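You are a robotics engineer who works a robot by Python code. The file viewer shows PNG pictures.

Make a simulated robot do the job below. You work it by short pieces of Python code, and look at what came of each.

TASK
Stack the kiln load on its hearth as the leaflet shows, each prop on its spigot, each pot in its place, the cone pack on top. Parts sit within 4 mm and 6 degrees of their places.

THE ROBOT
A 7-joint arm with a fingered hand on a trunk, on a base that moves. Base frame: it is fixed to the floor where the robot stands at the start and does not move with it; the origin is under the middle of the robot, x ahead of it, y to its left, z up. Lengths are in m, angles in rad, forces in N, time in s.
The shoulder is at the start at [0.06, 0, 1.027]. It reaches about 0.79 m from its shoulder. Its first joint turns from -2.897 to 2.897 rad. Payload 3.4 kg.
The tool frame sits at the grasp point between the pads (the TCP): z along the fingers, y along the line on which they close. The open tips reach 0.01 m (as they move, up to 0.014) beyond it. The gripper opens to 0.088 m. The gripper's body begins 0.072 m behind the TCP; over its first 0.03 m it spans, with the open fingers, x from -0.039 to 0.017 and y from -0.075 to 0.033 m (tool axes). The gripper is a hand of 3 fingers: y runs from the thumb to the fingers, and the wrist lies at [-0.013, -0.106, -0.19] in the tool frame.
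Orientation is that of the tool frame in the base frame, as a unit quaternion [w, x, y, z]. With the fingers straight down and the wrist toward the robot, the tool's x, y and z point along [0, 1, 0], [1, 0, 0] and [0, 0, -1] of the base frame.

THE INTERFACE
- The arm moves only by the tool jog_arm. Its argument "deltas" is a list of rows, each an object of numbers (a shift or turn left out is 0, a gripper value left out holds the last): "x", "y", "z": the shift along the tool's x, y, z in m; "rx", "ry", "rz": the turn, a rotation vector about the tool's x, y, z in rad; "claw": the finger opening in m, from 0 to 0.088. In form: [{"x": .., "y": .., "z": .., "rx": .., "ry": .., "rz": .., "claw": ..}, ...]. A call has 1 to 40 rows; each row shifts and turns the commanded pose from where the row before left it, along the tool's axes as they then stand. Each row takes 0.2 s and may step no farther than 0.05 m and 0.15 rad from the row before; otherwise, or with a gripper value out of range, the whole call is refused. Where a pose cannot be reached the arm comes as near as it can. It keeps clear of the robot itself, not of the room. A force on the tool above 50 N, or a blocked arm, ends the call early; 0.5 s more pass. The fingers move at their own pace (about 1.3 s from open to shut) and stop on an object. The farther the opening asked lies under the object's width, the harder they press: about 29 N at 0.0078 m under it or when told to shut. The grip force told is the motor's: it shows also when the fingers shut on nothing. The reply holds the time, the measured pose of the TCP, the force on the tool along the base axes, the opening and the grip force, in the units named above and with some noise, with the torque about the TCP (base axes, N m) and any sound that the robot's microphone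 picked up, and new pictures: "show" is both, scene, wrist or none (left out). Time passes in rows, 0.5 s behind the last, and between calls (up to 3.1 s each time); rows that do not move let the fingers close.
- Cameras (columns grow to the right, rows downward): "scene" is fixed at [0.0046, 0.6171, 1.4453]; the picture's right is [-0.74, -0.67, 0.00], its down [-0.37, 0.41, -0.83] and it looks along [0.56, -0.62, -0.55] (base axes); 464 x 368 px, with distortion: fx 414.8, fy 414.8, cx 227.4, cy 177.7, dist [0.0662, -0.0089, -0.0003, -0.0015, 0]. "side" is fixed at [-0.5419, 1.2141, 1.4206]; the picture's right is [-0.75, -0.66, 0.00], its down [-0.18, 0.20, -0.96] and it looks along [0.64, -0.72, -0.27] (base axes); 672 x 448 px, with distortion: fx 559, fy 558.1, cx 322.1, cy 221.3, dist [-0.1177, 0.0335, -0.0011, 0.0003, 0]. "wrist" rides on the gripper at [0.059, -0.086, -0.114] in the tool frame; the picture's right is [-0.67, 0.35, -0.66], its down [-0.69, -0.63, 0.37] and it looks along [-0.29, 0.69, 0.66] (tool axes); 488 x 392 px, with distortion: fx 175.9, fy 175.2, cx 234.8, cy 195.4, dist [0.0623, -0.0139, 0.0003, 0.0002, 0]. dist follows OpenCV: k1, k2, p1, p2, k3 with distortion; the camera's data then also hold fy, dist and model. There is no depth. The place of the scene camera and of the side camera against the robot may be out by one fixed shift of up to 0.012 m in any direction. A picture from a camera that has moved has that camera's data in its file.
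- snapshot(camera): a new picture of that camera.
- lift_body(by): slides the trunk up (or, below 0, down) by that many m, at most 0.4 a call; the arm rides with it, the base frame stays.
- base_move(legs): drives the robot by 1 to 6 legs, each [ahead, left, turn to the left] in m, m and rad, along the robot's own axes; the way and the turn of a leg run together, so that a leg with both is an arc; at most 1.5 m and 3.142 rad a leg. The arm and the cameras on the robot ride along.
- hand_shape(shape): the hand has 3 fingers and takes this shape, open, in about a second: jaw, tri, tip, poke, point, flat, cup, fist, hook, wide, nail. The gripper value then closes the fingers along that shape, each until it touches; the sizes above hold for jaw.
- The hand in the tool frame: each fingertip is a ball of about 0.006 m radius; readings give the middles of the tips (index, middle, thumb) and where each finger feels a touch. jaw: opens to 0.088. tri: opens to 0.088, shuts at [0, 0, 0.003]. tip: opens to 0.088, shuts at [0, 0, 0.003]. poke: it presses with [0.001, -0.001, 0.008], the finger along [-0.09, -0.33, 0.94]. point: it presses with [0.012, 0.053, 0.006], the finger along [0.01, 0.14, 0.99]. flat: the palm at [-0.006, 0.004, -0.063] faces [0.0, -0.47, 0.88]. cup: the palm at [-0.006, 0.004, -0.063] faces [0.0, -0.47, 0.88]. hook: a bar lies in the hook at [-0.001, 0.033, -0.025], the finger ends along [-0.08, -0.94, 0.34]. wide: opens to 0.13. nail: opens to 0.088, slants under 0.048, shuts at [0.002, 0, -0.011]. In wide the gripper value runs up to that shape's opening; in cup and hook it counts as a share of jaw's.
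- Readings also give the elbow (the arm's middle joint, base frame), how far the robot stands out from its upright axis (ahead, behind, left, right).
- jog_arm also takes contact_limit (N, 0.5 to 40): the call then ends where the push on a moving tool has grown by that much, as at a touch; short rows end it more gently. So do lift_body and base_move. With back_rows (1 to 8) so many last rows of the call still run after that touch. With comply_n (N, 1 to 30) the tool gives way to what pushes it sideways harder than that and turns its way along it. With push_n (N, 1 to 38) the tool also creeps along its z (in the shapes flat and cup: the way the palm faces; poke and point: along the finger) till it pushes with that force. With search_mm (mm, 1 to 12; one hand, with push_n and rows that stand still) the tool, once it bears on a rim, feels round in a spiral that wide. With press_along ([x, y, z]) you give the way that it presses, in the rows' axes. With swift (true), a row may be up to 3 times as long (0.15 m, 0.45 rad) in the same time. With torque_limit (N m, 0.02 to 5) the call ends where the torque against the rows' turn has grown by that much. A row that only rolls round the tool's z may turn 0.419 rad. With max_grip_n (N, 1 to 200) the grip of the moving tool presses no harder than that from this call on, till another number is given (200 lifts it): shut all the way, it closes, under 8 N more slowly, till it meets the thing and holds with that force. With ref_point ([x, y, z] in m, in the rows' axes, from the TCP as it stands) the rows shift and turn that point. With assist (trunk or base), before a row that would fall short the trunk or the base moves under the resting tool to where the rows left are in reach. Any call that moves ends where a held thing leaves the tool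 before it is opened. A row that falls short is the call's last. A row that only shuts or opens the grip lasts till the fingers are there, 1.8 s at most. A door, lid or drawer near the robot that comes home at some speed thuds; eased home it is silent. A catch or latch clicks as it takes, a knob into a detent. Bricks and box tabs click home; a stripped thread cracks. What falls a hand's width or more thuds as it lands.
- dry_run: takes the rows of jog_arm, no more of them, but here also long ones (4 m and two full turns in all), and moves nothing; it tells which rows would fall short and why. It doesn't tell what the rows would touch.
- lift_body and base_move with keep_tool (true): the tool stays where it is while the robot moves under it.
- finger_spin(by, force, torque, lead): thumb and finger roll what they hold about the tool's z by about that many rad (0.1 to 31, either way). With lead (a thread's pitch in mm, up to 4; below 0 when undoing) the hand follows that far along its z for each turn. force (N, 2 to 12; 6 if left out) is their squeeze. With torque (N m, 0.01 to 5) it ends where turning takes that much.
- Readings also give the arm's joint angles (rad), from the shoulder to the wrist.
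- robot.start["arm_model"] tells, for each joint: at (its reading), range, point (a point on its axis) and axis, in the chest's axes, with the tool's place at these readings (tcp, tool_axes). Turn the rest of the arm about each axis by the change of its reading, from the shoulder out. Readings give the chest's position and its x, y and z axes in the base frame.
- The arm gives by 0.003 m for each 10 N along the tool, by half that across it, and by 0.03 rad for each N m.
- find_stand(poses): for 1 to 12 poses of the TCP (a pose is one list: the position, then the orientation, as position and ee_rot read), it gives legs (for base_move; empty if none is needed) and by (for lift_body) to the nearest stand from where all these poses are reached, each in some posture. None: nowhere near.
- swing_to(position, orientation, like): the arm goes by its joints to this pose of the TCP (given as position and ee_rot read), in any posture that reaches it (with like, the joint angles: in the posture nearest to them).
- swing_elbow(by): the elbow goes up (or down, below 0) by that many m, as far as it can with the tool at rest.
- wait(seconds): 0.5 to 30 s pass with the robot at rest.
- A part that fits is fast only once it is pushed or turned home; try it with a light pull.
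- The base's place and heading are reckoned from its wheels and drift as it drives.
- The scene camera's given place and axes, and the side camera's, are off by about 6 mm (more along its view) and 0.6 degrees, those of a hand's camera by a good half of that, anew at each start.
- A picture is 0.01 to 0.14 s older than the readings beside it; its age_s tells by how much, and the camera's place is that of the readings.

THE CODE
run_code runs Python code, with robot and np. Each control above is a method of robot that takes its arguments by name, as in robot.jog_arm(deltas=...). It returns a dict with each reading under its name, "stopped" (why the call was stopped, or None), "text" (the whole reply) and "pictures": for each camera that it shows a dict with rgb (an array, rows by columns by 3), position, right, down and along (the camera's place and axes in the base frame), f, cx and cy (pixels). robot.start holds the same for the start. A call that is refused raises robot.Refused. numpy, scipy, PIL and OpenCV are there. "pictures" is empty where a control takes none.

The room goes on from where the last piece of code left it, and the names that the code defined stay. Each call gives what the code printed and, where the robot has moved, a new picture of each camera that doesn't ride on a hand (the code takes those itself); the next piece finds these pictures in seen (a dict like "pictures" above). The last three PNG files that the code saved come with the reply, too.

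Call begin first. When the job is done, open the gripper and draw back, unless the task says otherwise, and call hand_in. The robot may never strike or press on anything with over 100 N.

Request:
begin()

```text
The code runs in /workdir/runs/start0.
t: 0.0
position: [0.3045, -0.2602, 1.0727]
ee_rot: [0.0, 0.707, 0.707, 0.0]
wrist_force: [1.1, -0.4, 1.1]
wrist_torque: [0.04, -0.04, -0.03]
gripper_width: 0.0875
grasp_force: 0.1
shape: jaw
fingertips: [[0.0054, 0.049, 0.002], [-0.0087, 0.0503, 0.0028], [-0.0004, -0.0505, 0.0008]]
joint angles: [0.873, -0.15, -0.204, 1.916, 0.597, 1.114, -1.278]
elbow: [0.0513, -0.0011, 1.2882]
trunk travel left (down, up): [-0.5, 0.09]
robot x, y, heading: [-0.0016, 0.0029, -0.001]
stands out: [0.369, 0.245, 0.239, 0.318]
chest position: [-0.0009, -0.0009, 1.0264]
chest axes: [[1.0, 0.0, 0.0007], [0.0, 1.0, -0.0002], [-0.0007, 0.0002, 1.0]]
at 0 s; pictures: scene, side
```

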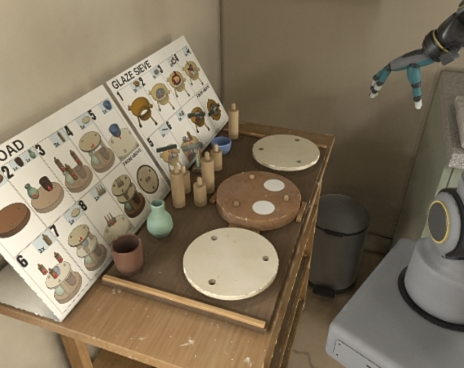

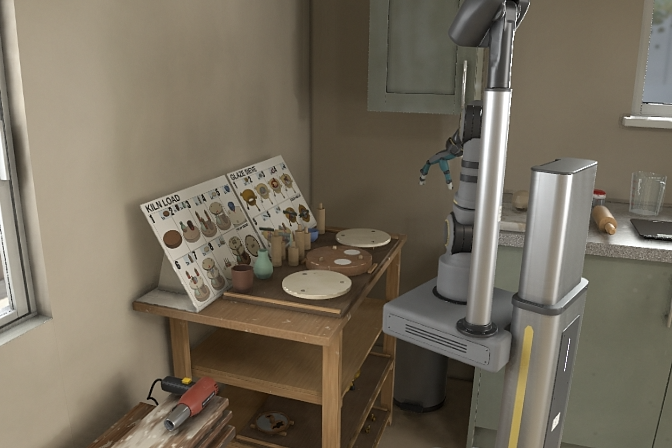

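```python
import cv2, json
from PIL import Image
print(robot.start.keys())
print(robot.start['arm_model'])
print([m for m in dir(robot) if not m.startswith('_')])
r=robot.snapshot(camera='wrist')
print(r.keys()); 
p=r['pictures']['wrist']; print({k:v for k,v in p.items() if k!='rgb'})
def save(img,name,s=1,crop=None):
    if crop: img=img[crop[1]:crop[3],crop[0]:crop[2]]
    Image.fromarray(cv2.resize(img,None,fx=s,fy=s,interpolation=cv2.INTER_CUBIC)).save(name)
save(p['rgb'],'w.png',2)
s=robot.snapshot(camera='scene')['pictures']['scene']
print({k:v for k,v in s.items() if k!='rgb'})
save(s['rgb'],'s.png',4,(0,20,340,340))
d=robot.snapshot(camera='side')['pictures']['side']
save(d['rgb'],'d.png',4,(120,140,420,340))
```

```text
dict_keys(['stopped', 'text', 't', 'position', 'ee_rot', 'wrist_force', 'wrist_torque', 'gripper_width', 'grasp_force', 'shape', 'fingertips', 'joint angles', 'elbow', 'trunk travel left (down, up)', 'robot x, y, heading', 'stands out', 'chest position', 'chest axes', 'pictures', 'arm_model'])
{'at': [0.87301, -0.15045, -0.20333, 1.91602, 0.5962, 1.11369, -1.27723], 'range': [[-2.86234, 2.86234], [-1.46608, 2.05949], [-2.56563, 2.56563], [0.03491, 2.56563], [-2.86234, 2.86234], [-2.00713, 2.00713], [-3.00197, 3.00197]], 'point': [[0.0606, -0.0002, -0.1532], [0.0607, -0.0002, 0.0003], [0.0533, 0.0087, 0.0776], [0.0519, -0.0002, 0.2628], [0.1012, -0.092, 0.2768], [0.2009, -0.2735, 0.2352], [0.2429, -0.2735, 0.1792]], 'axis': [[-0.0007, 0.0002, -1.0], [0.7663, 0.6425, -0.0004], [-0.0956, 0.1146, 0.9888], [0.8788, 0.4762, 0.0297], [0.4722, -0.8592, -0.197], [0.7655, 0.289, 0.5749], [0.6006, -0.0003, -0.7996]], 'slides': [False, False, False, False, False, False, False], 'tcp': [0.3065, -0.2609, 0.0452], 'tool_axes': [[0.0005, 1.0, 0.0], [1.0, -0.0005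, -0.0015], [-0.0015, 0.0, -1.0]]}
['Refused', 'start']
dict_keys(['stopped', 'text', 'taken', 'pictures'])
{'position': array([ 0.2197, -0.2001,  1.1872]), 'right': array([ 0.3492, -0.6693,  0.6558]), 'down': array([-0.6296, -0.6859, -0.3648]), 'along': array([ 0.694 , -0.2855, -0.6609]), 'f': 175.9, 'cx': 234.8, 'cy': 195.4, 'fy': 175.2, 'dist': array([ 0.0623, -0.0139,  0.0003,  0.0002,  0.    ]), 'model': 'radial', 'age_s': 0.116}
{'position': array([0.0046, 0.6171, 1.4453]), 'right': array([-0.7441, -0.6681,  0.    ]), 'down': array([-0.3696,  0.4117, -0.833 ]), 'along': array([ 0.5565, -0.6198, -0.5533]), 'f': 414.8, 'cx': 227.4, 'cy': 177.7, 'fy': 414.8, 'dist': array([ 0.0662, -0.0089, -0.0003, -0.0015,  0.    ]), 'model': 'radial', 'age_s': 0.095}
at 0 s; pictures: w.png, s.png, d.png
```

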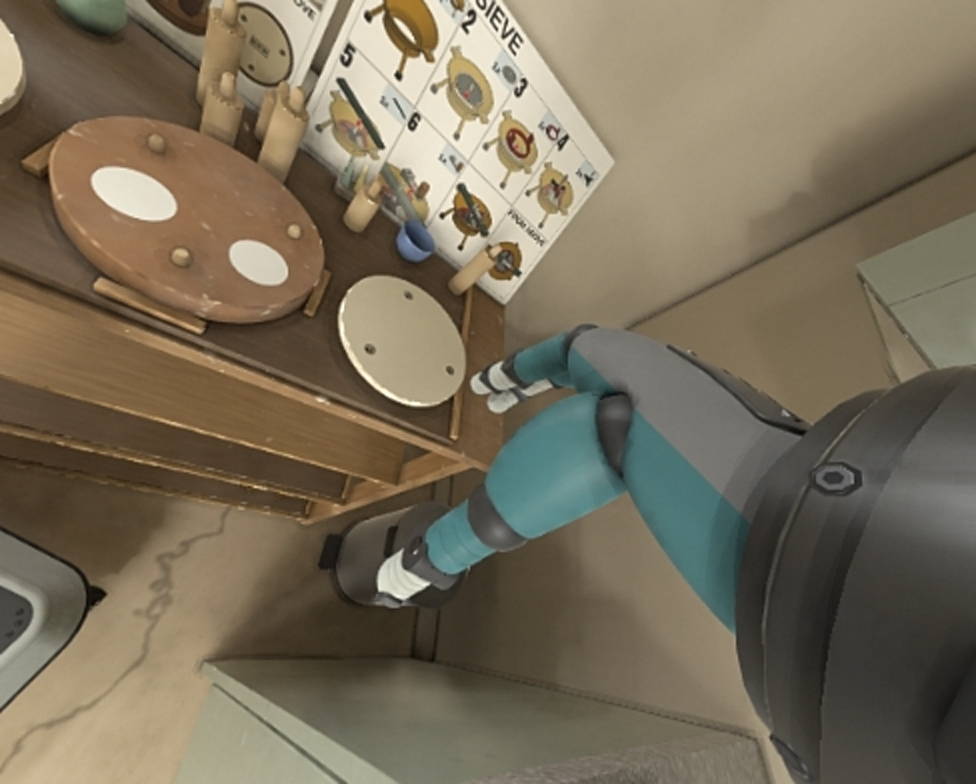

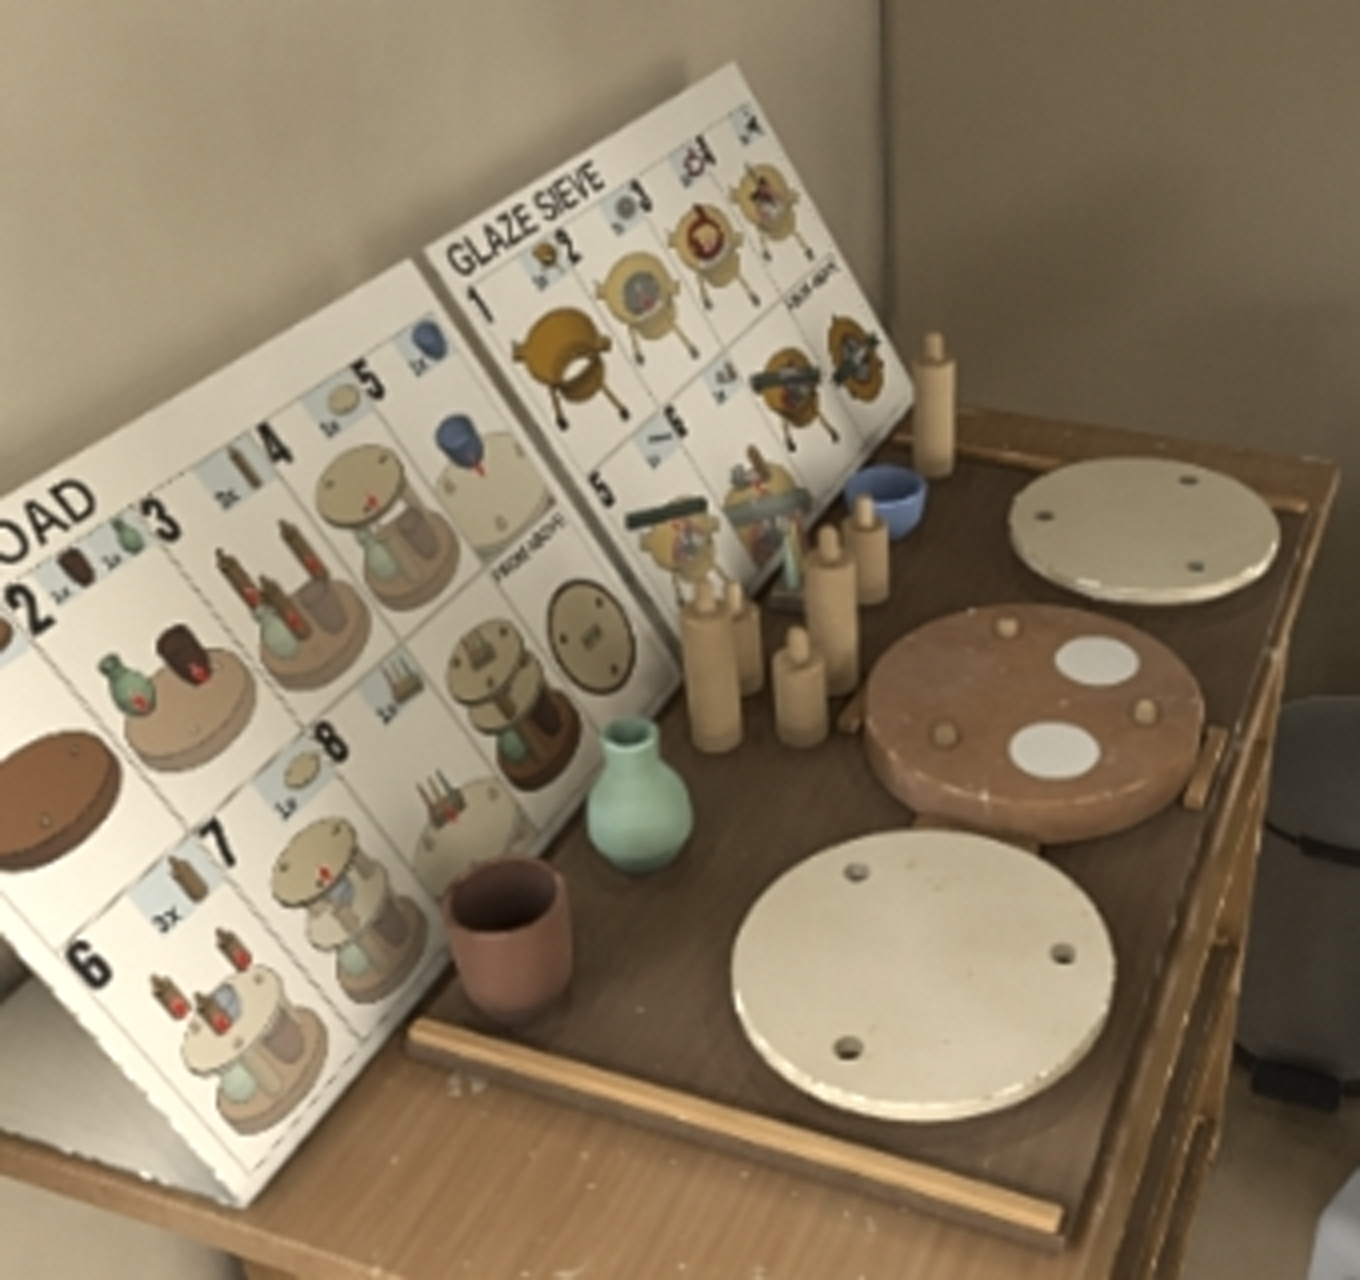

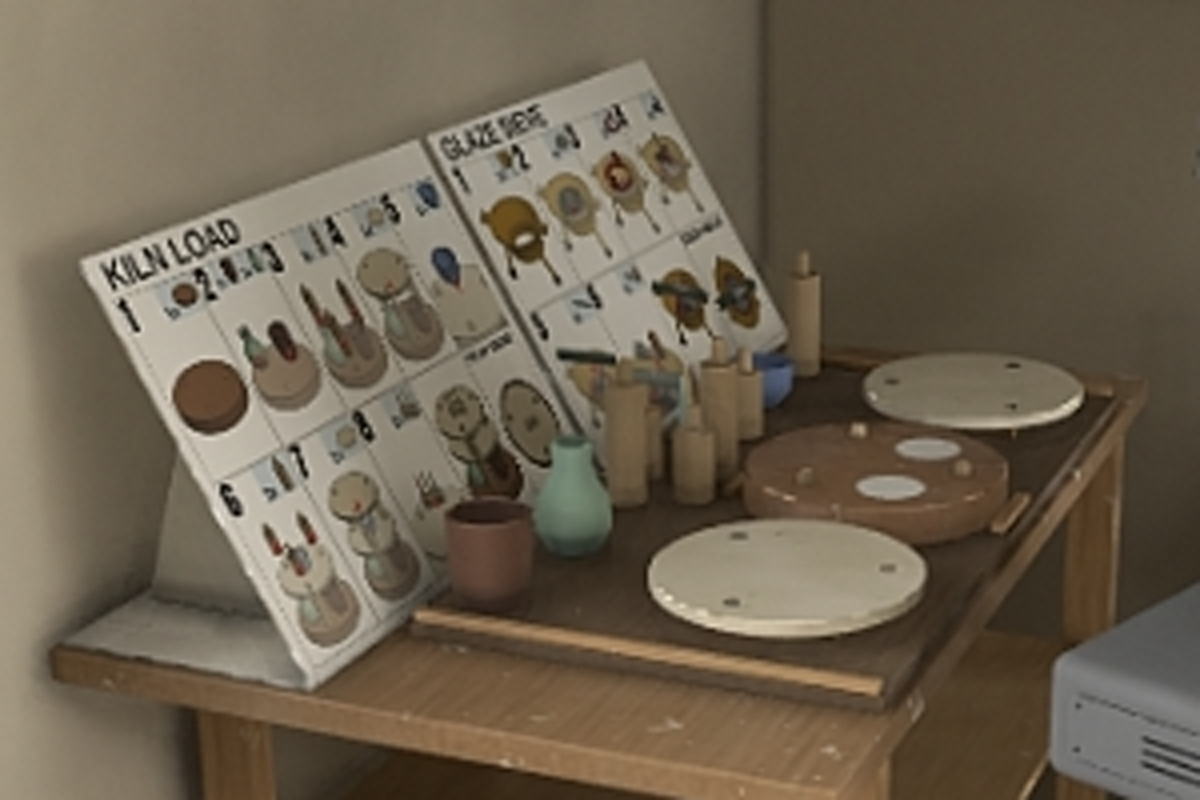

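```python
from scipy.spatial.transform import Rotation as Rot
from scipy.optimize import least_squares
np.set_printoptions(precision=4,suppress=True,linewidth=150)
def Kd(c): return np.array([[c['f'],0,c['cx']],[0,c.get('fy',c['f']),c['cy']],[0,0,1.]]),np.array(c['dist'],float)
def Rc(c):
    M=np.array([c['right'],c['down'],c['along']]).T
    u,s,vt=np.linalg.svd(M); return u@vt
def ray(c,uv):
    K,D=Kd(c)
    n=cv2.undistortPointsIter(np.array([[uv]],float),K,D,None,None,(cv2.TERM_CRITERIA_COUNT|cv2.TERM_CRITERIA_EPS,100,1e-9))[0,0]
    v=Rc(c)@np.array([n[0],n[1],1]); return v/np.linalg.norm(v)
def proj(c,P):
    P=np.atleast_2d(P); q=(P-c['position'])@Rc(c)
    x=q[:,0]/q[:,2];y=q[:,1]/q[:,2];r2=x*x+y*y
    k1,k2,p1,p2,k3=c['dist']
    f=1+k1*r2+k2*r2*r2+k3*r2**3
    xd=x*f+2*p1*x*y+p2*(r2+2*x*x); yd=y*f+p1*(r2+2*y*y)+2*p2*x*y
    return np.stack([c['f']*xd+c['cx'],c.get('fy',c['f'])*yd+c['cy']],1)
def tri(obs):
    A=np.zeros((3,3));b=np.zeros(3)
    for c,uv in obs:
        v=ray(c,uv);M=np.eye(3)-np.outer(v,v);A+=M;b+=M@c['position']
    P=np.linalg.solve(A,b)
    return P,[np.round(proj(c,P)[0]-uv,1).tolist() for c,uv in obs]
def onz(c,uv,z):
    v=ray(c,uv);return c['position']+v*(z-c['position'][2])/v[2]
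W0,S0,D0=p,s,d
def us(x,y): return ((x+.5)/4-.5,(y+.5)/4-.5+20)
def ud(x,y): return ((x+.5)/4-.5+120,(y+.5)/4-.5+140)
def uw(x,y): return ((x+.5)/2-.5,(y+.5)/2-.5)
pts={'sp_far':((1007,625),(859,429),(293,231)),'sp_near':((1146,711),(963,466),(180,257)),'sp_left':((945,733),(805,474),(156,143)),
'wh_right':((1097,661),(928,448),(259,263)),'wh_left':((1054,750),(890,487),(134,194)),
'shR1':((1044,516),(891,381),(408,295)),'shR2':((1188,480),(1013,366),(450,370)),'shR3':((1196,567),(1011,406),(370,349)),
'propR top':((934,335),(804,253),(497,249)),'bowl':((886,487),(765,362),(416,238))}
for k,(a,b,c) in pts.items():
    print(k,*tri([(S0,us(*a)),(D0,ud(*b)),(W0,uw(*c))]))
for k,(a,b) in {'shL1':((856,872),(738,536)),'shL2':((1063,953),(887,568)),'shL3':((848,1047),(731,602)),'vase top':((629,735),(571,440)),'cup top':((507,897),(489,511)),'leafTL':((414,258),(420,138)),'leafBL':((245,1205),(312,688)),'leaf2TR':((735,62),(643,58)),'leaf2BR':((915,402),(790,338))}.items():
    print(k,*tri([(S0,us(*a)),(D0,ud(*b))]))
```

```text
sp_far [ 0.5372 -0.0646  0.8673] [[-0.4, 3.4], [0.5, -1.8], [1.7, -0.2]]
sp_near [ 0.4208 -0.0487  0.8676] [[-0.5, 3.3], [0.7, -1.9], [2.2, -0.1]]
sp_left [0.4946 0.0449 0.8674] [[-0.7, 3.2], [1.1, -1.5], [2.3, -0.4]]
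wh_right [ 0.4766 -0.0765  0.8623] [[-0.6, 3.3], [0.6, -1.9], [1.7, -0.1]]
wh_left [0.4419 0.0107 0.8619] [[-0.6, 3.5], [0.9, -1.9], [2.5, -0.1]]
shR1 [ 0.6097 -0.1928  0.8629] [[-0.8, 3.4], [0.6, -1.9], [1.2, -0.1]]
shR2 [ 0.5634 -0.3018  0.8628] [[-0.8, 3.7], [0.2, -2.4], [1.0, 0.4]]
shR3 [ 0.4937 -0.2076  0.8622] [[-1.0, 3.3], [0.7, -2.1], [1.2, 0.0]]
propR top [ 0.7474 -0.2347  0.9426] [[-0.2, 3.9], [0.3, -1.3], [2.1, -1.0]]
bowl [ 0.7099 -0.1418  0.8695] [[0.0, 3.5], [0.2, -1.4], [1.6, -0.7]]
shL1 [0.476  0.1391 0.8457] [[-0.9, -0.0], [0.7, 0.0]]
shL2 [0.3567 0.1155 0.8467] [[-1.7, 0.2], [1.2, -0.2]]
shL3 [0.3936 0.2321 0.8476] [[-1.4, -0.0], [1.0, 0.0]]
vase top [0.5995 0.1844 0.901 ] [[-0.4, -0.1], [0.3, 0.1]]
cup top [0.5568 0.2987 0.8886] [[-0.8, -0.2], [0.5, 0.2]]
leafTL [0.8609 0.1043 1.0785] [[0.5, 0.3], [-0.3, -0.2]]
leafBL [0.5557 0.453  0.8108] [[-0.7, -0.2], [0.5, 0.2]]
leaf2TR [ 1.0759 -0.3558  1.0652] [[0.3, 0.1], [-0.2, -0.1]]
leaf2BR [ 0.9061 -0.3912  0.7943] [[-0.2, 0.0], [0.2, -0.0]]
at 0 s; pictures: none, as the robot has not moved
```

```python
import pickle
st={'last':robot.start}
def q2R(q): return Rot.from_quat([q[1],q[2],q[3],q[0]]).as_matrix()
def R2q(R):
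    x,y,z,w=Rot.from_matrix(R).as_quat(); return [float(w),float(x),float(y),float(z)]
def cur(): return np.array(st['last']['position'],float),q2R(st['last']['ee_rot'])
def Rz(a): return Rot.from_euler('z',a,degrees=True).as_matrix()
RD=np.array([[0,1,0],[1,0,0],[0,0,-1.]]).T
def Rdown(yaw=0,pitch=0,roll=0):
    # yaw of tool y about vertical; pitch>0 tilts the fingers toward +y tool (forward)
    return Rz(yaw)@RD@Rot.from_euler('x',-pitch,degrees=True).as_matrix()@Rot.from_euler('y',roll,degrees=True).as_matrix()
def mkrows(P0,R0,P1,R1,step=0.03,rstep=0.1,n=None):
    rv=Rot.from_matrix(R0.T@R1).as_rotvec()
    if n is None: n=max(1,int(np.ceil(np.linalg.norm(P1-P0)/step)),int(np.ceil(np.linalg.norm(rv)/rstep)))
    rows=[];R=R0.copy()
    for i in range(n):
        dl=R.T@(P1-P0)/n
        rows.append(dict(x=float(dl[0]),y=float(dl[1]),z=float(dl[2]),rx=float(rv[0]/n),ry=float(rv[1]/n),rz=float(rv[2]/n)))
        R=R@Rot.from_rotvec(rv/n).as_matrix()
    return rows
def brief(r):
    print('t',r['t'],'p',np.array(r['position']),'F',r['wrist_force'],'T',r['wrist_torque'],'w',r['gripper_width'],'g',r['grasp_force'],'STOP:' +str(r['stopped']) if r['stopped'] else '')
def jog(rows,quiet=False,**kw):
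    r=robot.jog_arm(deltas=rows,**kw); st['last']=r
    if not quiet or r['stopped']: brief(r)
    return r
def goto(P,R=None,claw=None,step=0.03,rstep=0.1,quiet=False,**kw):
    P0,R0=cur()
    if R is None: R=R0
    rows=mkrows(P0,R0,np.array(P,float),R,step,rstep)
    if claw is not None: rows[0]['claw']=claw
    for i in range(0,len(rows),40):
        r=jog(rows[i:i+40],quiet=quiet,**kw)
        if r['stopped']: break
    return r
def dry(P,R):
    P0,R0=cur()
    r=robot.dry_run(deltas=mkrows(P0,R0,np.array(P,float),R,0.05,0.15)); print(r['text']); return r
pics={}
def snap(name,cam='wrist',s=2,crop=None,sv=True):
    c=robot.snapshot(camera=cam)['pictures'][cam]; c=dict(c); c['tool']=cur(); pics[name]=c
    if sv: save(c['rgb'],name+'.png',s,crop)
    return c
print(Rdown(0,30))
dry([0.45,-0.05,1.08],Rdown(0))
r=goto([0.45,-0.05,1.08],Rdown(0)); print(r['text'])
snap('a1',s=3)
```

```text
[[ 0.     0.866  0.5  ]
 [ 1.     0.     0.   ]
 [ 0.     0.5   -0.866]]
every row is in reach
fingertips at the last pose, as now bent (base frame): [[0.501, -0.046, 1.077], [0.502, -0.06, 1.076], [0.402, -0.051, 1.078]]
t 2.5 p [ 0.4499 -0.0502  1.0786] F [0.1, -0.4, 0.7] T [-0.01, 0.01, 0.04] w 0.0876 g 0.1 
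t: 2.5
position: [0.4499, -0.0502, 1.0786]
ee_rot: [0.001, 0.707, 0.707, -0.001]
wrist_force: [0.1, -0.4, 0.7]
wrist_torque: [-0.01, 0.01, 0.04]
gripper_width: 0.0876
grasp_force: 0.1
shape: jaw
fingertips: [[0.0054, 0.049, 0.002], [-0.0087, 0.0503, 0.0028], [-0.0004, -0.0505, 0.0008]]
joint angles: [0.654, -0.223, 0.375, 1.951, 0.335, 0.792, -0.424]
elbow: [0.046, 0.0283, 1.289]
joints allow a turn about the tool's z of: [1.222, -2.094]
trunk travel left (down, up): [-0.5, 0.09]
robot x, y, heading: [-0.0016, 0.0029, -0.001]
stands out: [0.514, 0.245, 0.239, 0.237]
chest position: [-0.0008, -0.0006, 1.0264]
chest axes: [[1.0, 0.0, 0.0006], [0.0, 1.0, -0.0005], [-0.0006, 0.0005, 1.0]]
at 2 s; pictures: scene, side, a1.png
```

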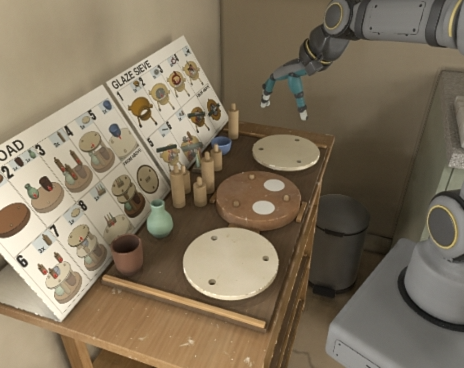

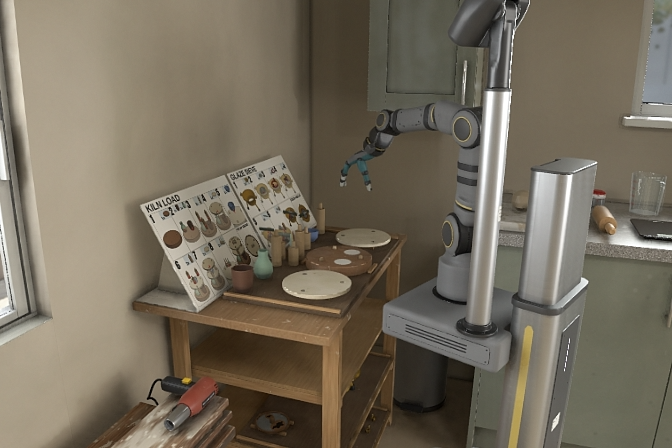

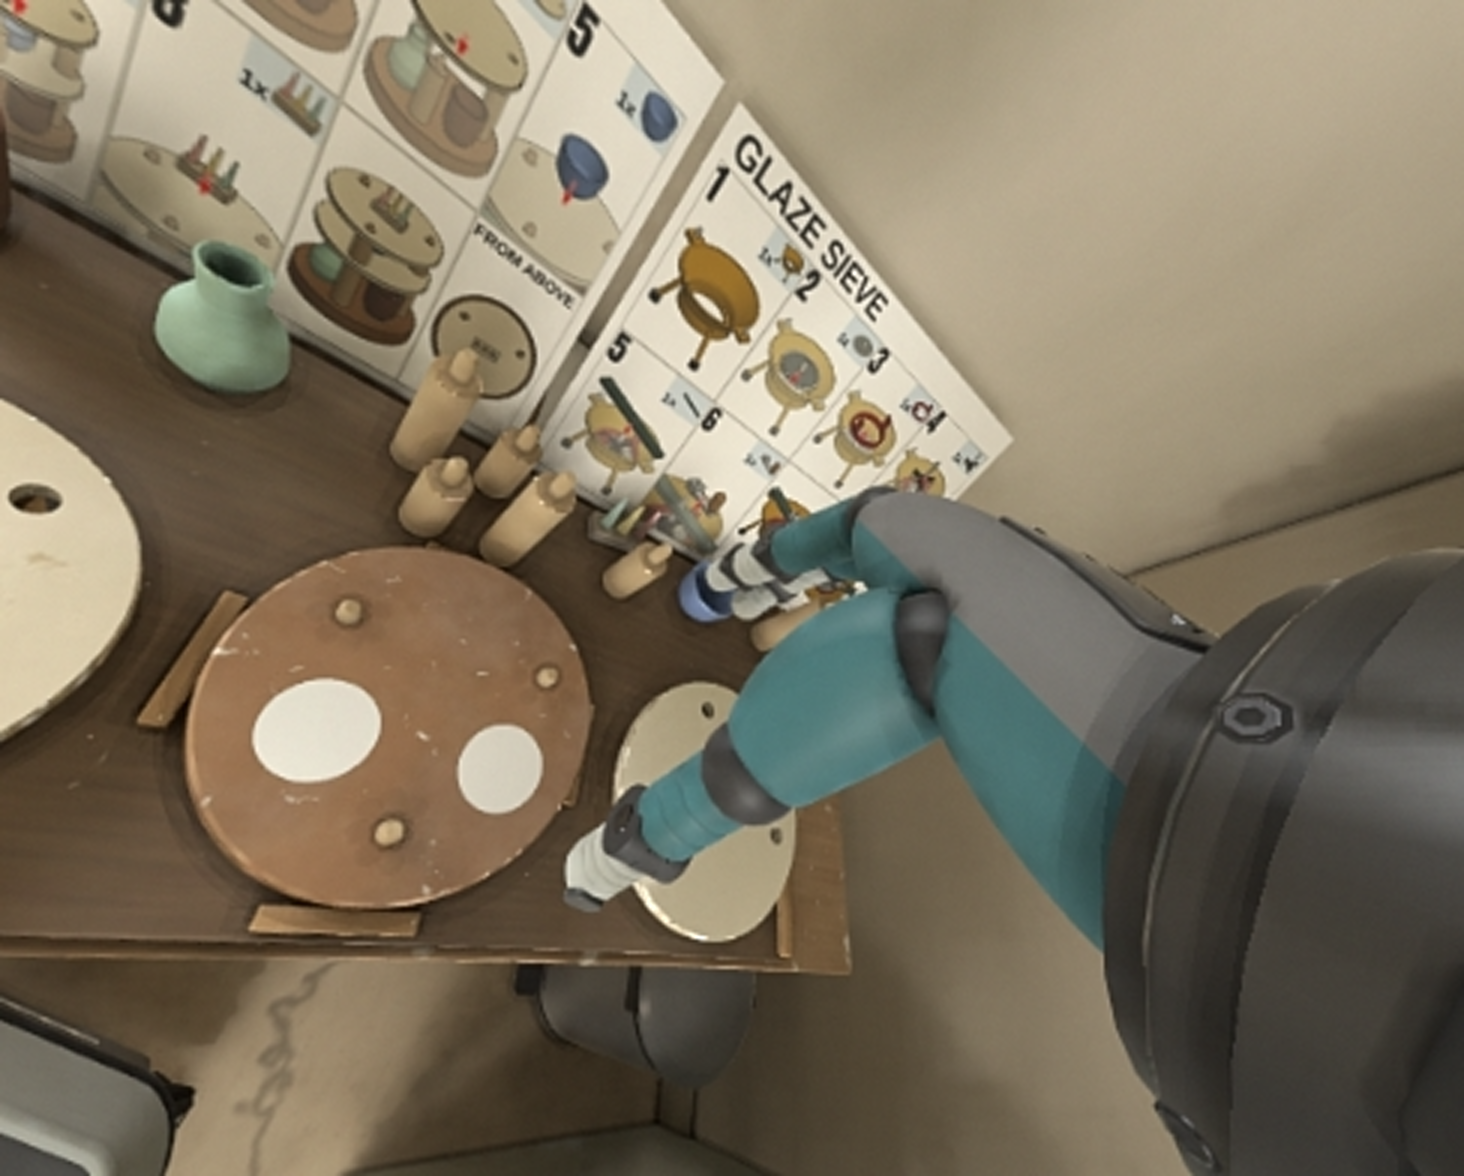

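```python
dry([0.58,0.16,1.05],Rdown(20,10))
r=goto([0.58,0.16,1.05],Rdown(20,10))
snap('a2',s=3)
r=goto([0.54,0.29,1.04],Rdown(25,15))
snap('a3',s=3)
```

```text
every row is in reach
fingertips at the last pose, as now bent (base frame): [[0.626, 0.181, 1.058], [0.632, 0.169, 1.057], [0.536, 0.143, 1.041]]
t 5.7 p [0.5807 0.1604 1.0488] F [-0.9, 0.5, -0.6] T [0.0, -0.01, 0.01] w 0.0876 g 0.1 
t 7.4 p [0.5412 0.2896 1.0452] F [0.0, -0.6, -0.5] T [-0.03, -0.01, -0.01] w 0.0876 g 0.0
at 7 s; pictures: scene, side, a2.png, a3.png
```

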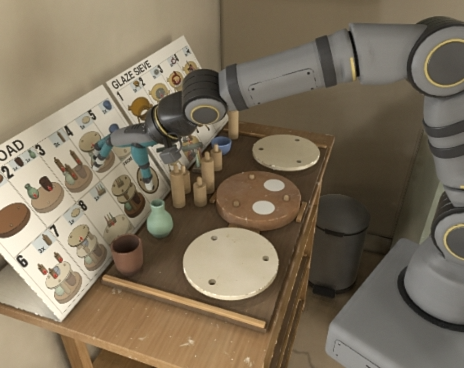

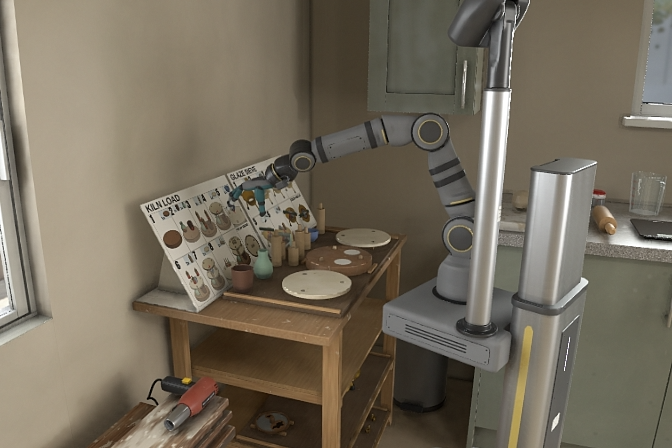

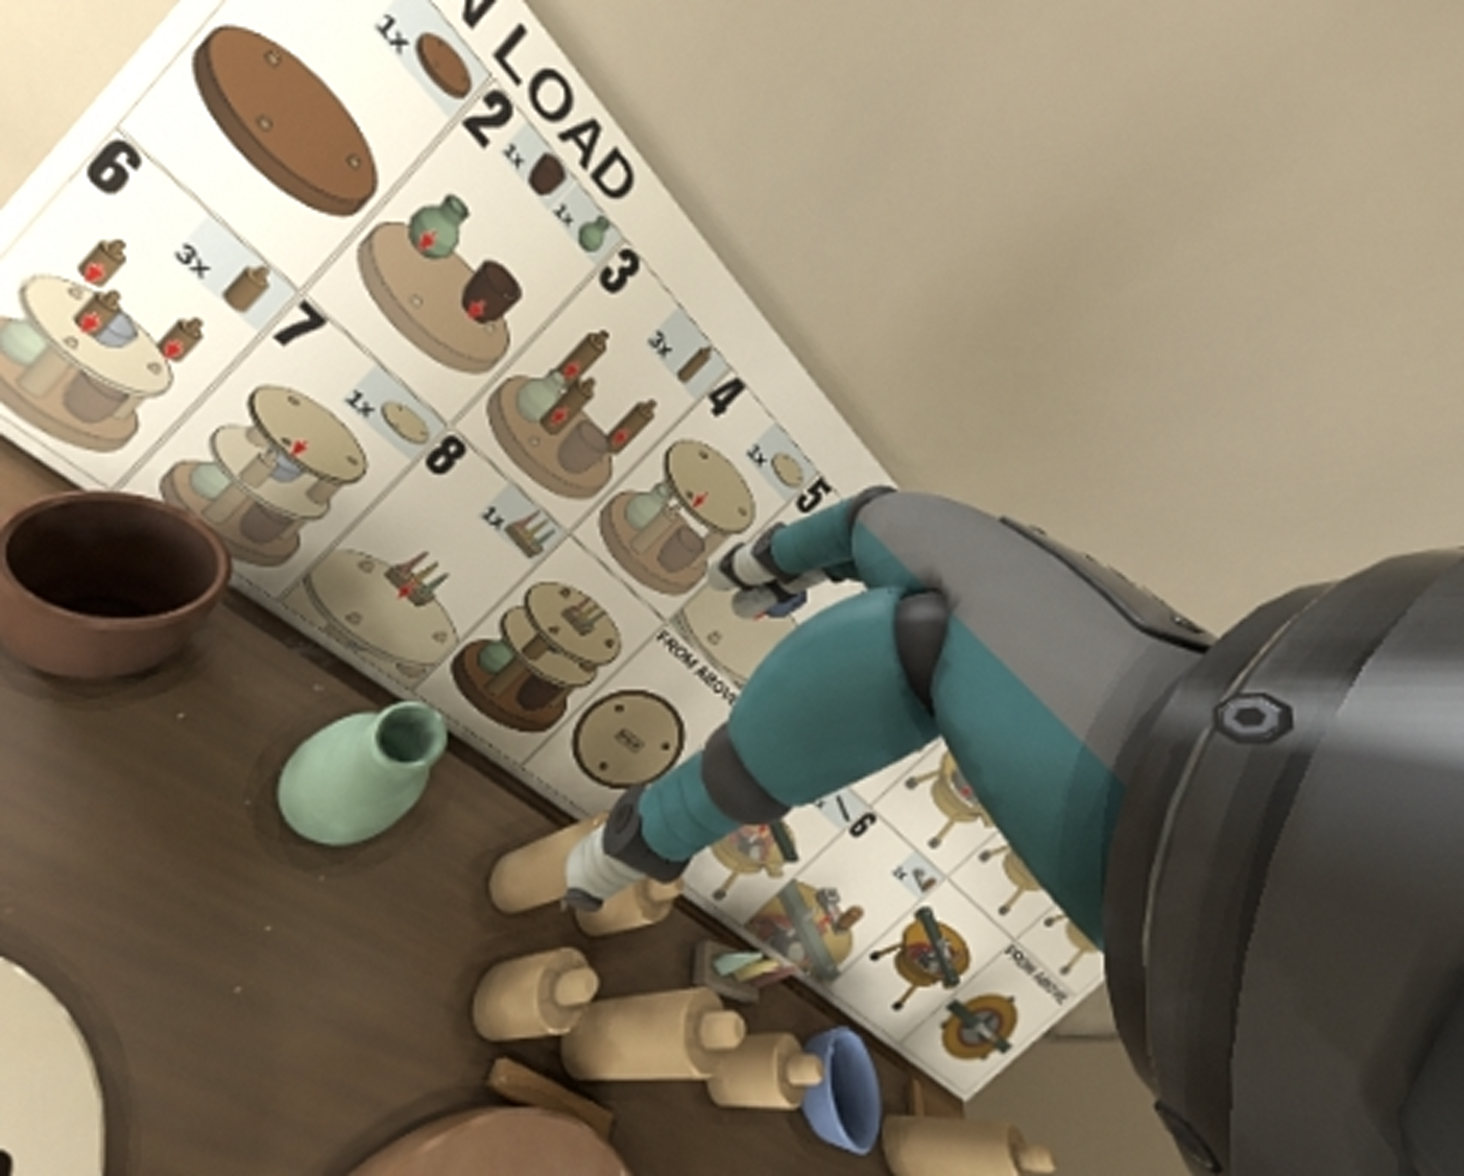

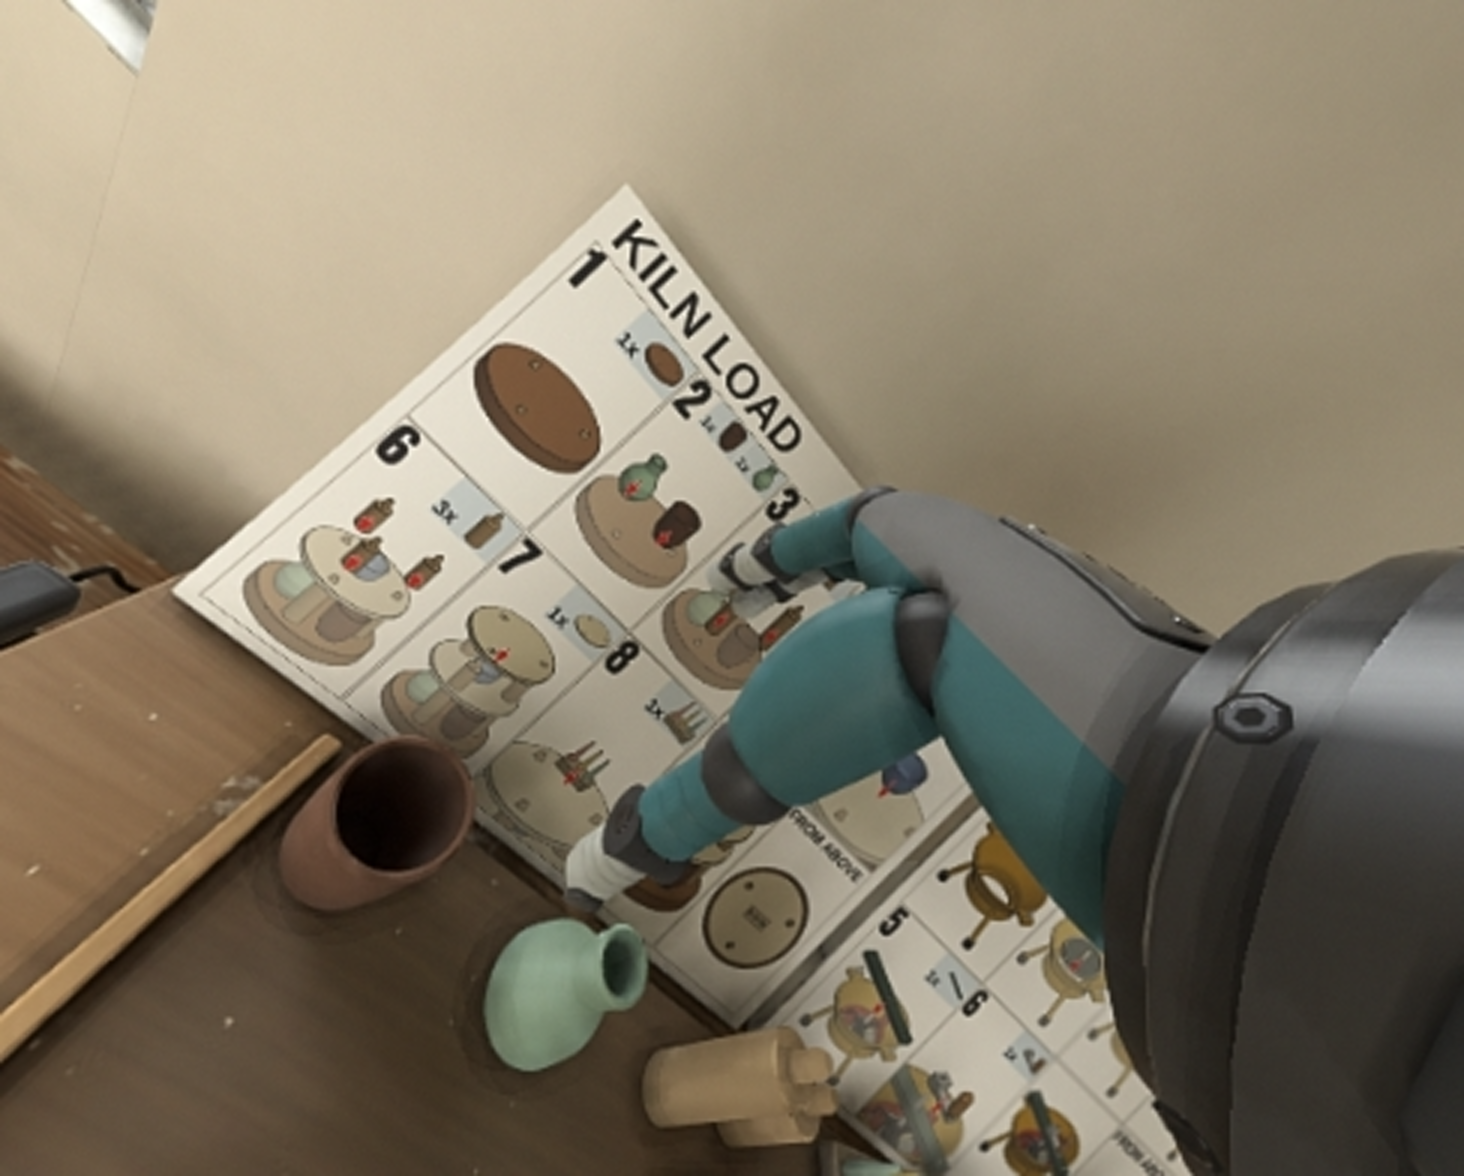

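```python
print(r['text'])
def u3(x,y,s=3): return ((x+.5)/s-.5,(y+.5)/s-.5)
A1,A2,A3=pics['a1'],pics['a2'],pics['a3']
L={'6':[(A2,u3(114,166)),(A3,u3(398,444))],'8':[(A2,u3(444,454)),(A3,u3(622,657))],'2':[(A2,u3(490,118)),(A3,u3(692,397))],
'7':[(A2,u3(305,320)),(A3,u3(524,556))],'above':[(A1,u3(484,347)),(A2,u3(629,739)),(A3,u3(757,917))],'g5':[(A1,u3(618,347)),(A3,u3(893,921))],'3':[(A2,u3(619,271)),(A3,u3(782,505))]}
LP={}
for k,o in L.items():
    LP[k],e=tri(o);print(k,LP[k],e)
X=np.array(list(LP.values()));c0=X.mean(0);n=np.linalg.svd(X-c0)[2][2];n*=np.sign(n[2]);print(c0,n,(X-c0)@n)
ex=np.cross([0,0,1],n);ex/=np.linalg.norm(ex);ey=np.cross(ex,n);print(ex,ey)
def rect(c,o,ex,ey,xr,yr,ppm):
    xs=np.arange(xr[0],xr[1],1/ppm);ys=np.arange(yr[0],yr[1],1/ppm)
    G=o+xs[None,:,None]*ex+ys[:,None,None]*ey
    uv=proj(c,G.reshape(-1,3)).reshape(len(ys),len(xs),2).astype(np.float32)
    return cv2.remap(c['rgb'],uv[...,0],uv[...,1],cv2.INTER_CUBIC)
Lc,Ln,Lx,Ly=c0,n,ex,ey
save(rect(A2,Lc,Lx,Ly,(-0.27,0.24),(-0.2,0.16),3000),'l2.png')
save(rect(A1,Lc,Lx,Ly,(-0.1,0.24),(-0.2,0.16),3500),'l1.png')
```

```text
t: 7.4
position: [0.5412, 0.2896, 1.0452]
ee_rot: [0.07, 0.534, 0.835, 0.109]
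wrist_force: [0.0, -0.6, -0.5]
wrist_torque: [-0.03, -0.01, -0.01]
gripper_width: 0.0876
grasp_force: 0.0
shape: jaw
fingertips: [[0.0054, 0.049, 0.002], [-0.0087, 0.0503, 0.0028], [-0.0004, -0.0505, 0.0008]]
joint angles: [-0.192, 0.3, 0.428, 1.616, -0.572, 0.393, 0.543]
elbow: [0.163, 0.0329, 1.2631]
joints allow a turn about the tool's z of: [1.571, -1.571]
trunk travel left (down, up): [-0.5, 0.09]
robot x, y, heading: [-0.0016, 0.0029, -0.001]
stands out: [0.602, 0.245, 0.323, 0.237]
chest position: [-0.0016, 0.0009, 1.0269]
chest axes: [[1.0, 0.0, 0.0003], [0.0, 1.0, -0.0009], [-0.0003, 0.0009, 1.0]]
6 [0.6017 0.4674 0.9315] [[0.5, -0.5], [-0.4, 0.4]]
8 [0.6607 0.3178 0.9332] [[0.3, -0.3], [-0.3, 0.3]]
2 [0.6958 0.4194 1.0449] [[0.2, -0.4], [-0.2, 0.3]]
7 [0.6329 0.3924 0.936 ] [[-0.0, 0.0], [0.0, -0.0]]
above [0.7047 0.1282 0.8806] [[0.6, -0.3], [-0.3, -0.4], [-0.3, 0.8]]
g5 [0.7648 0.0656 0.9317] [[0.4, -0.5], [-0.5, 0.5]]
3 [0.7241 0.3436 1.0458] [[0.1, -0.2], [-0.1, 0.1]]
[0.6835 0.3049 0.9577] [-0.7914 -0.3217  0.5198] [-0.0011  0.0012 -0.0012  0.0007  0.0001 -0.0009  0.0012]
[ 0.3765 -0.9264  0.    ] [-0.4815 -0.1957 -0.8543]
at 7 s; pictures: l2.png, l1.png
```

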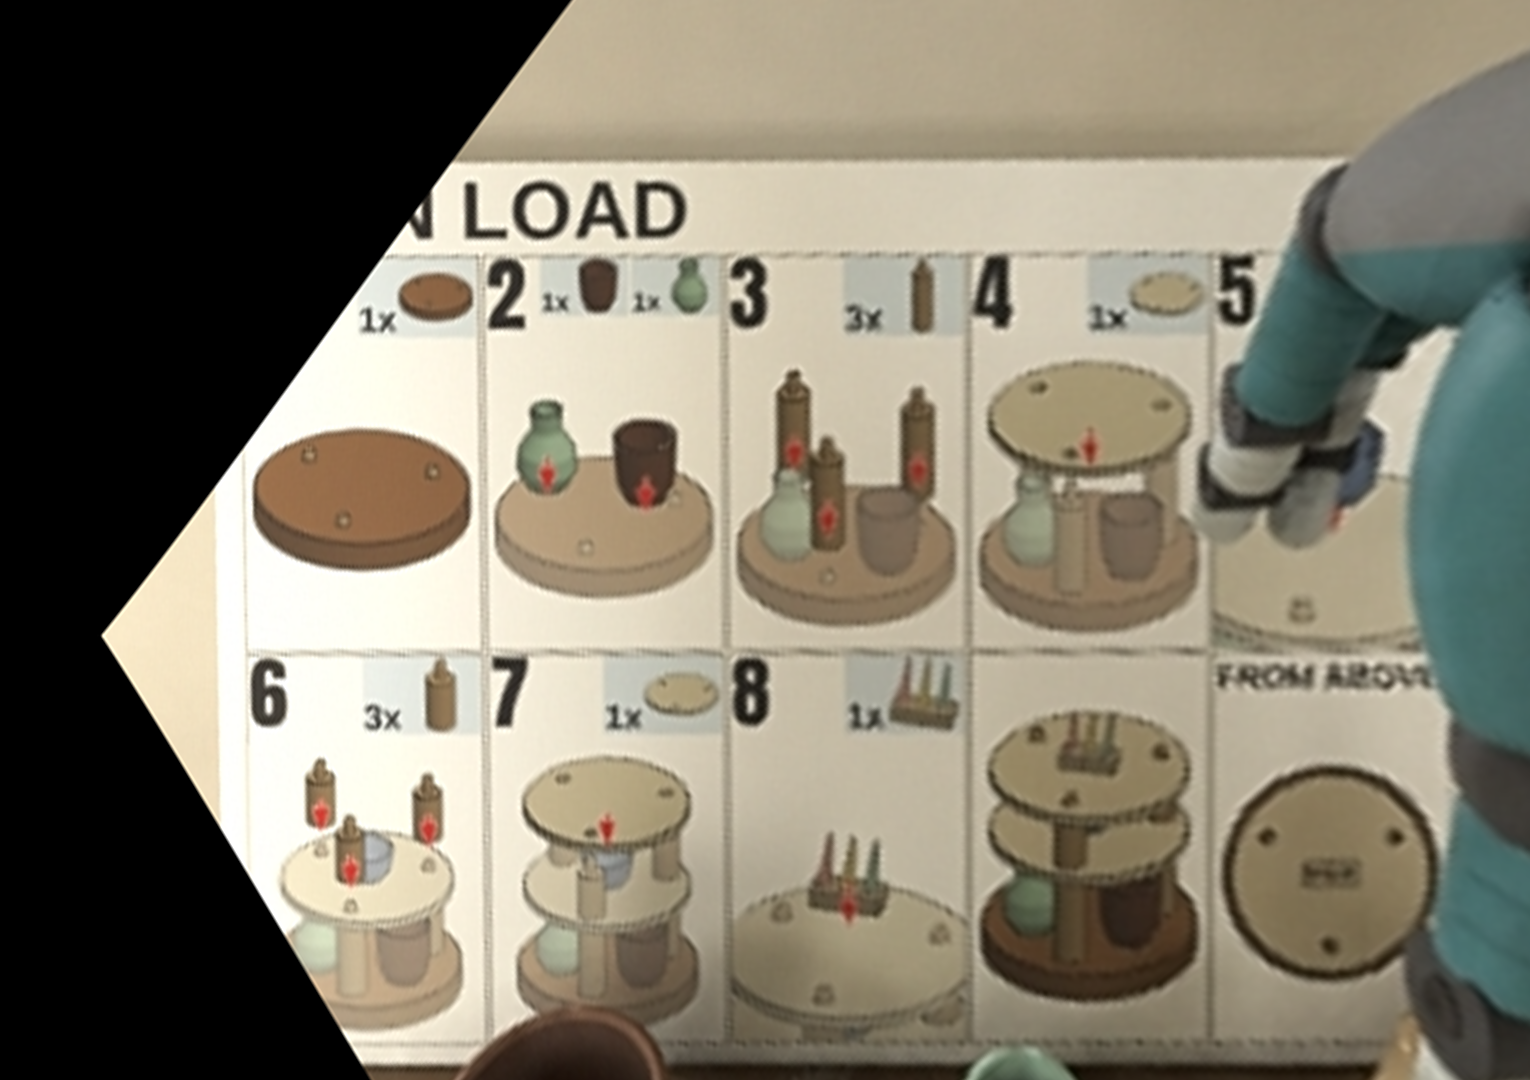

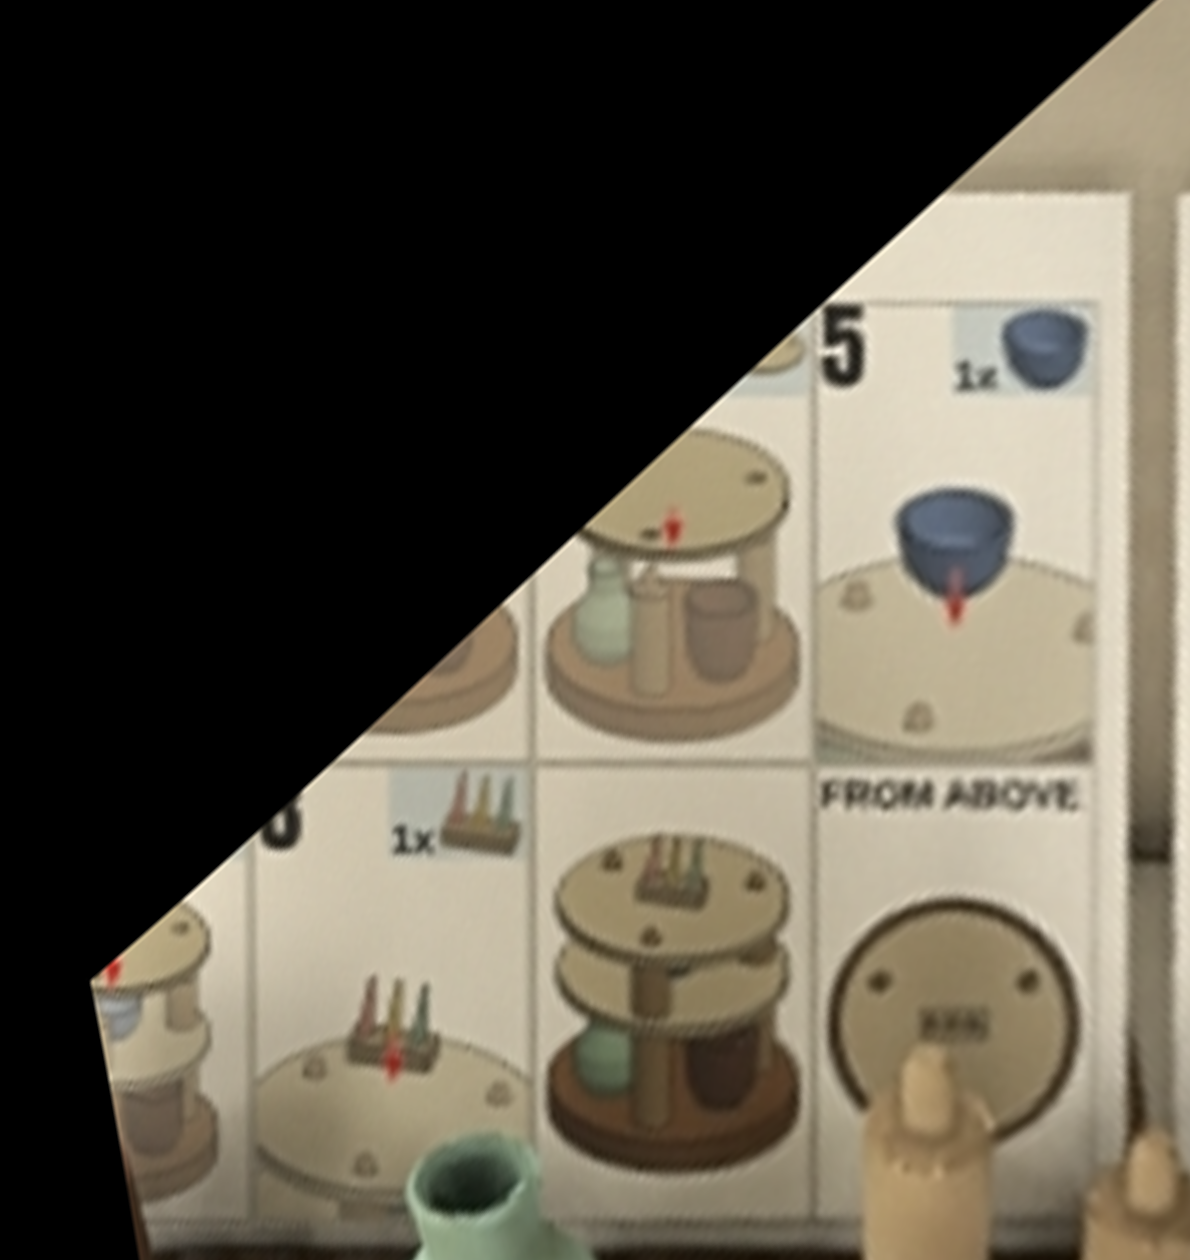

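```python
def handclear(P,R):
    H=np.array([[0.02,0.062,0.009],[-0.024,0.062,0.009],[0,-0.057,0.009],[0.02,0.062,-0.06],[-0.024,0.062,-0.06],[0.08,-0.07,-0.1]])
    W=P+H@R.T
    return ((W-Lc)@Ln).min(),W[:,2].min()
for i,(P,R) in enumerate([([0.62,0.17,1.03],Rdown(20,10)),([0.66,0.08,1.03],Rdown(20,10)),([0.69,0.03,1.04],Rdown(15,10)),([0.66,0.05,0.995],Rdown(15,5))]):
    print(handclear(np.array(P),R))
    r=goto(P,R)
    if r['stopped']: break
    snap('b%d'%i,sv=False)
save(rect(pics['b0'],Lc,Lx,Ly,(-0.2,0.07),(-0.13,0.16),4500),'l0.png')
save(rect(pics['b2'],Lc,Lx,Ly,(-0.05,0.22),(-0.13,0.16),4500),'l2.png')
save(rect(pics['b3'],Lc,Lx,Ly,(-0.05,0.22),(-0.13,0.16),4500),'l3.png')
```

```text
(np.float64(0.07818805611486714), np.float64(1.0112387840958752))
t 9.0 p [0.6198 0.1674 1.0272] F [0.5, 0.1, 0.3] T [-0.01, -0.02, -0.01] w 0.0876 g 0.0 
(np.float64(0.07547903707790421), np.float64(1.0112387840958752))
t 10.5 p [0.6602 0.0816 1.0289] F [0.0, -0.3, 0.1] T [0.0, 0.02, 0.01] w 0.0876 g 0.1 
(np.float64(0.0719060856732123), np.float64(1.0212387840958752))
t 11.7 p [0.6891 0.0287 1.0409] F [0.1, -0.2, 0.6] T [-0.03, 0.02, -0.01] w 0.0876 g 0.0 
(np.float64(0.06304733457217508), np.float64(0.9810663703805578))
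t 12.7 p [0.6625 0.0495 0.9952] F [0.1, 0.4, 0.3] T [0.03, 0.0, -0.01] w 0.0876 g 0.1
at 13 s; pictures: scene, side, l0.png, l2.png, l3.png
```

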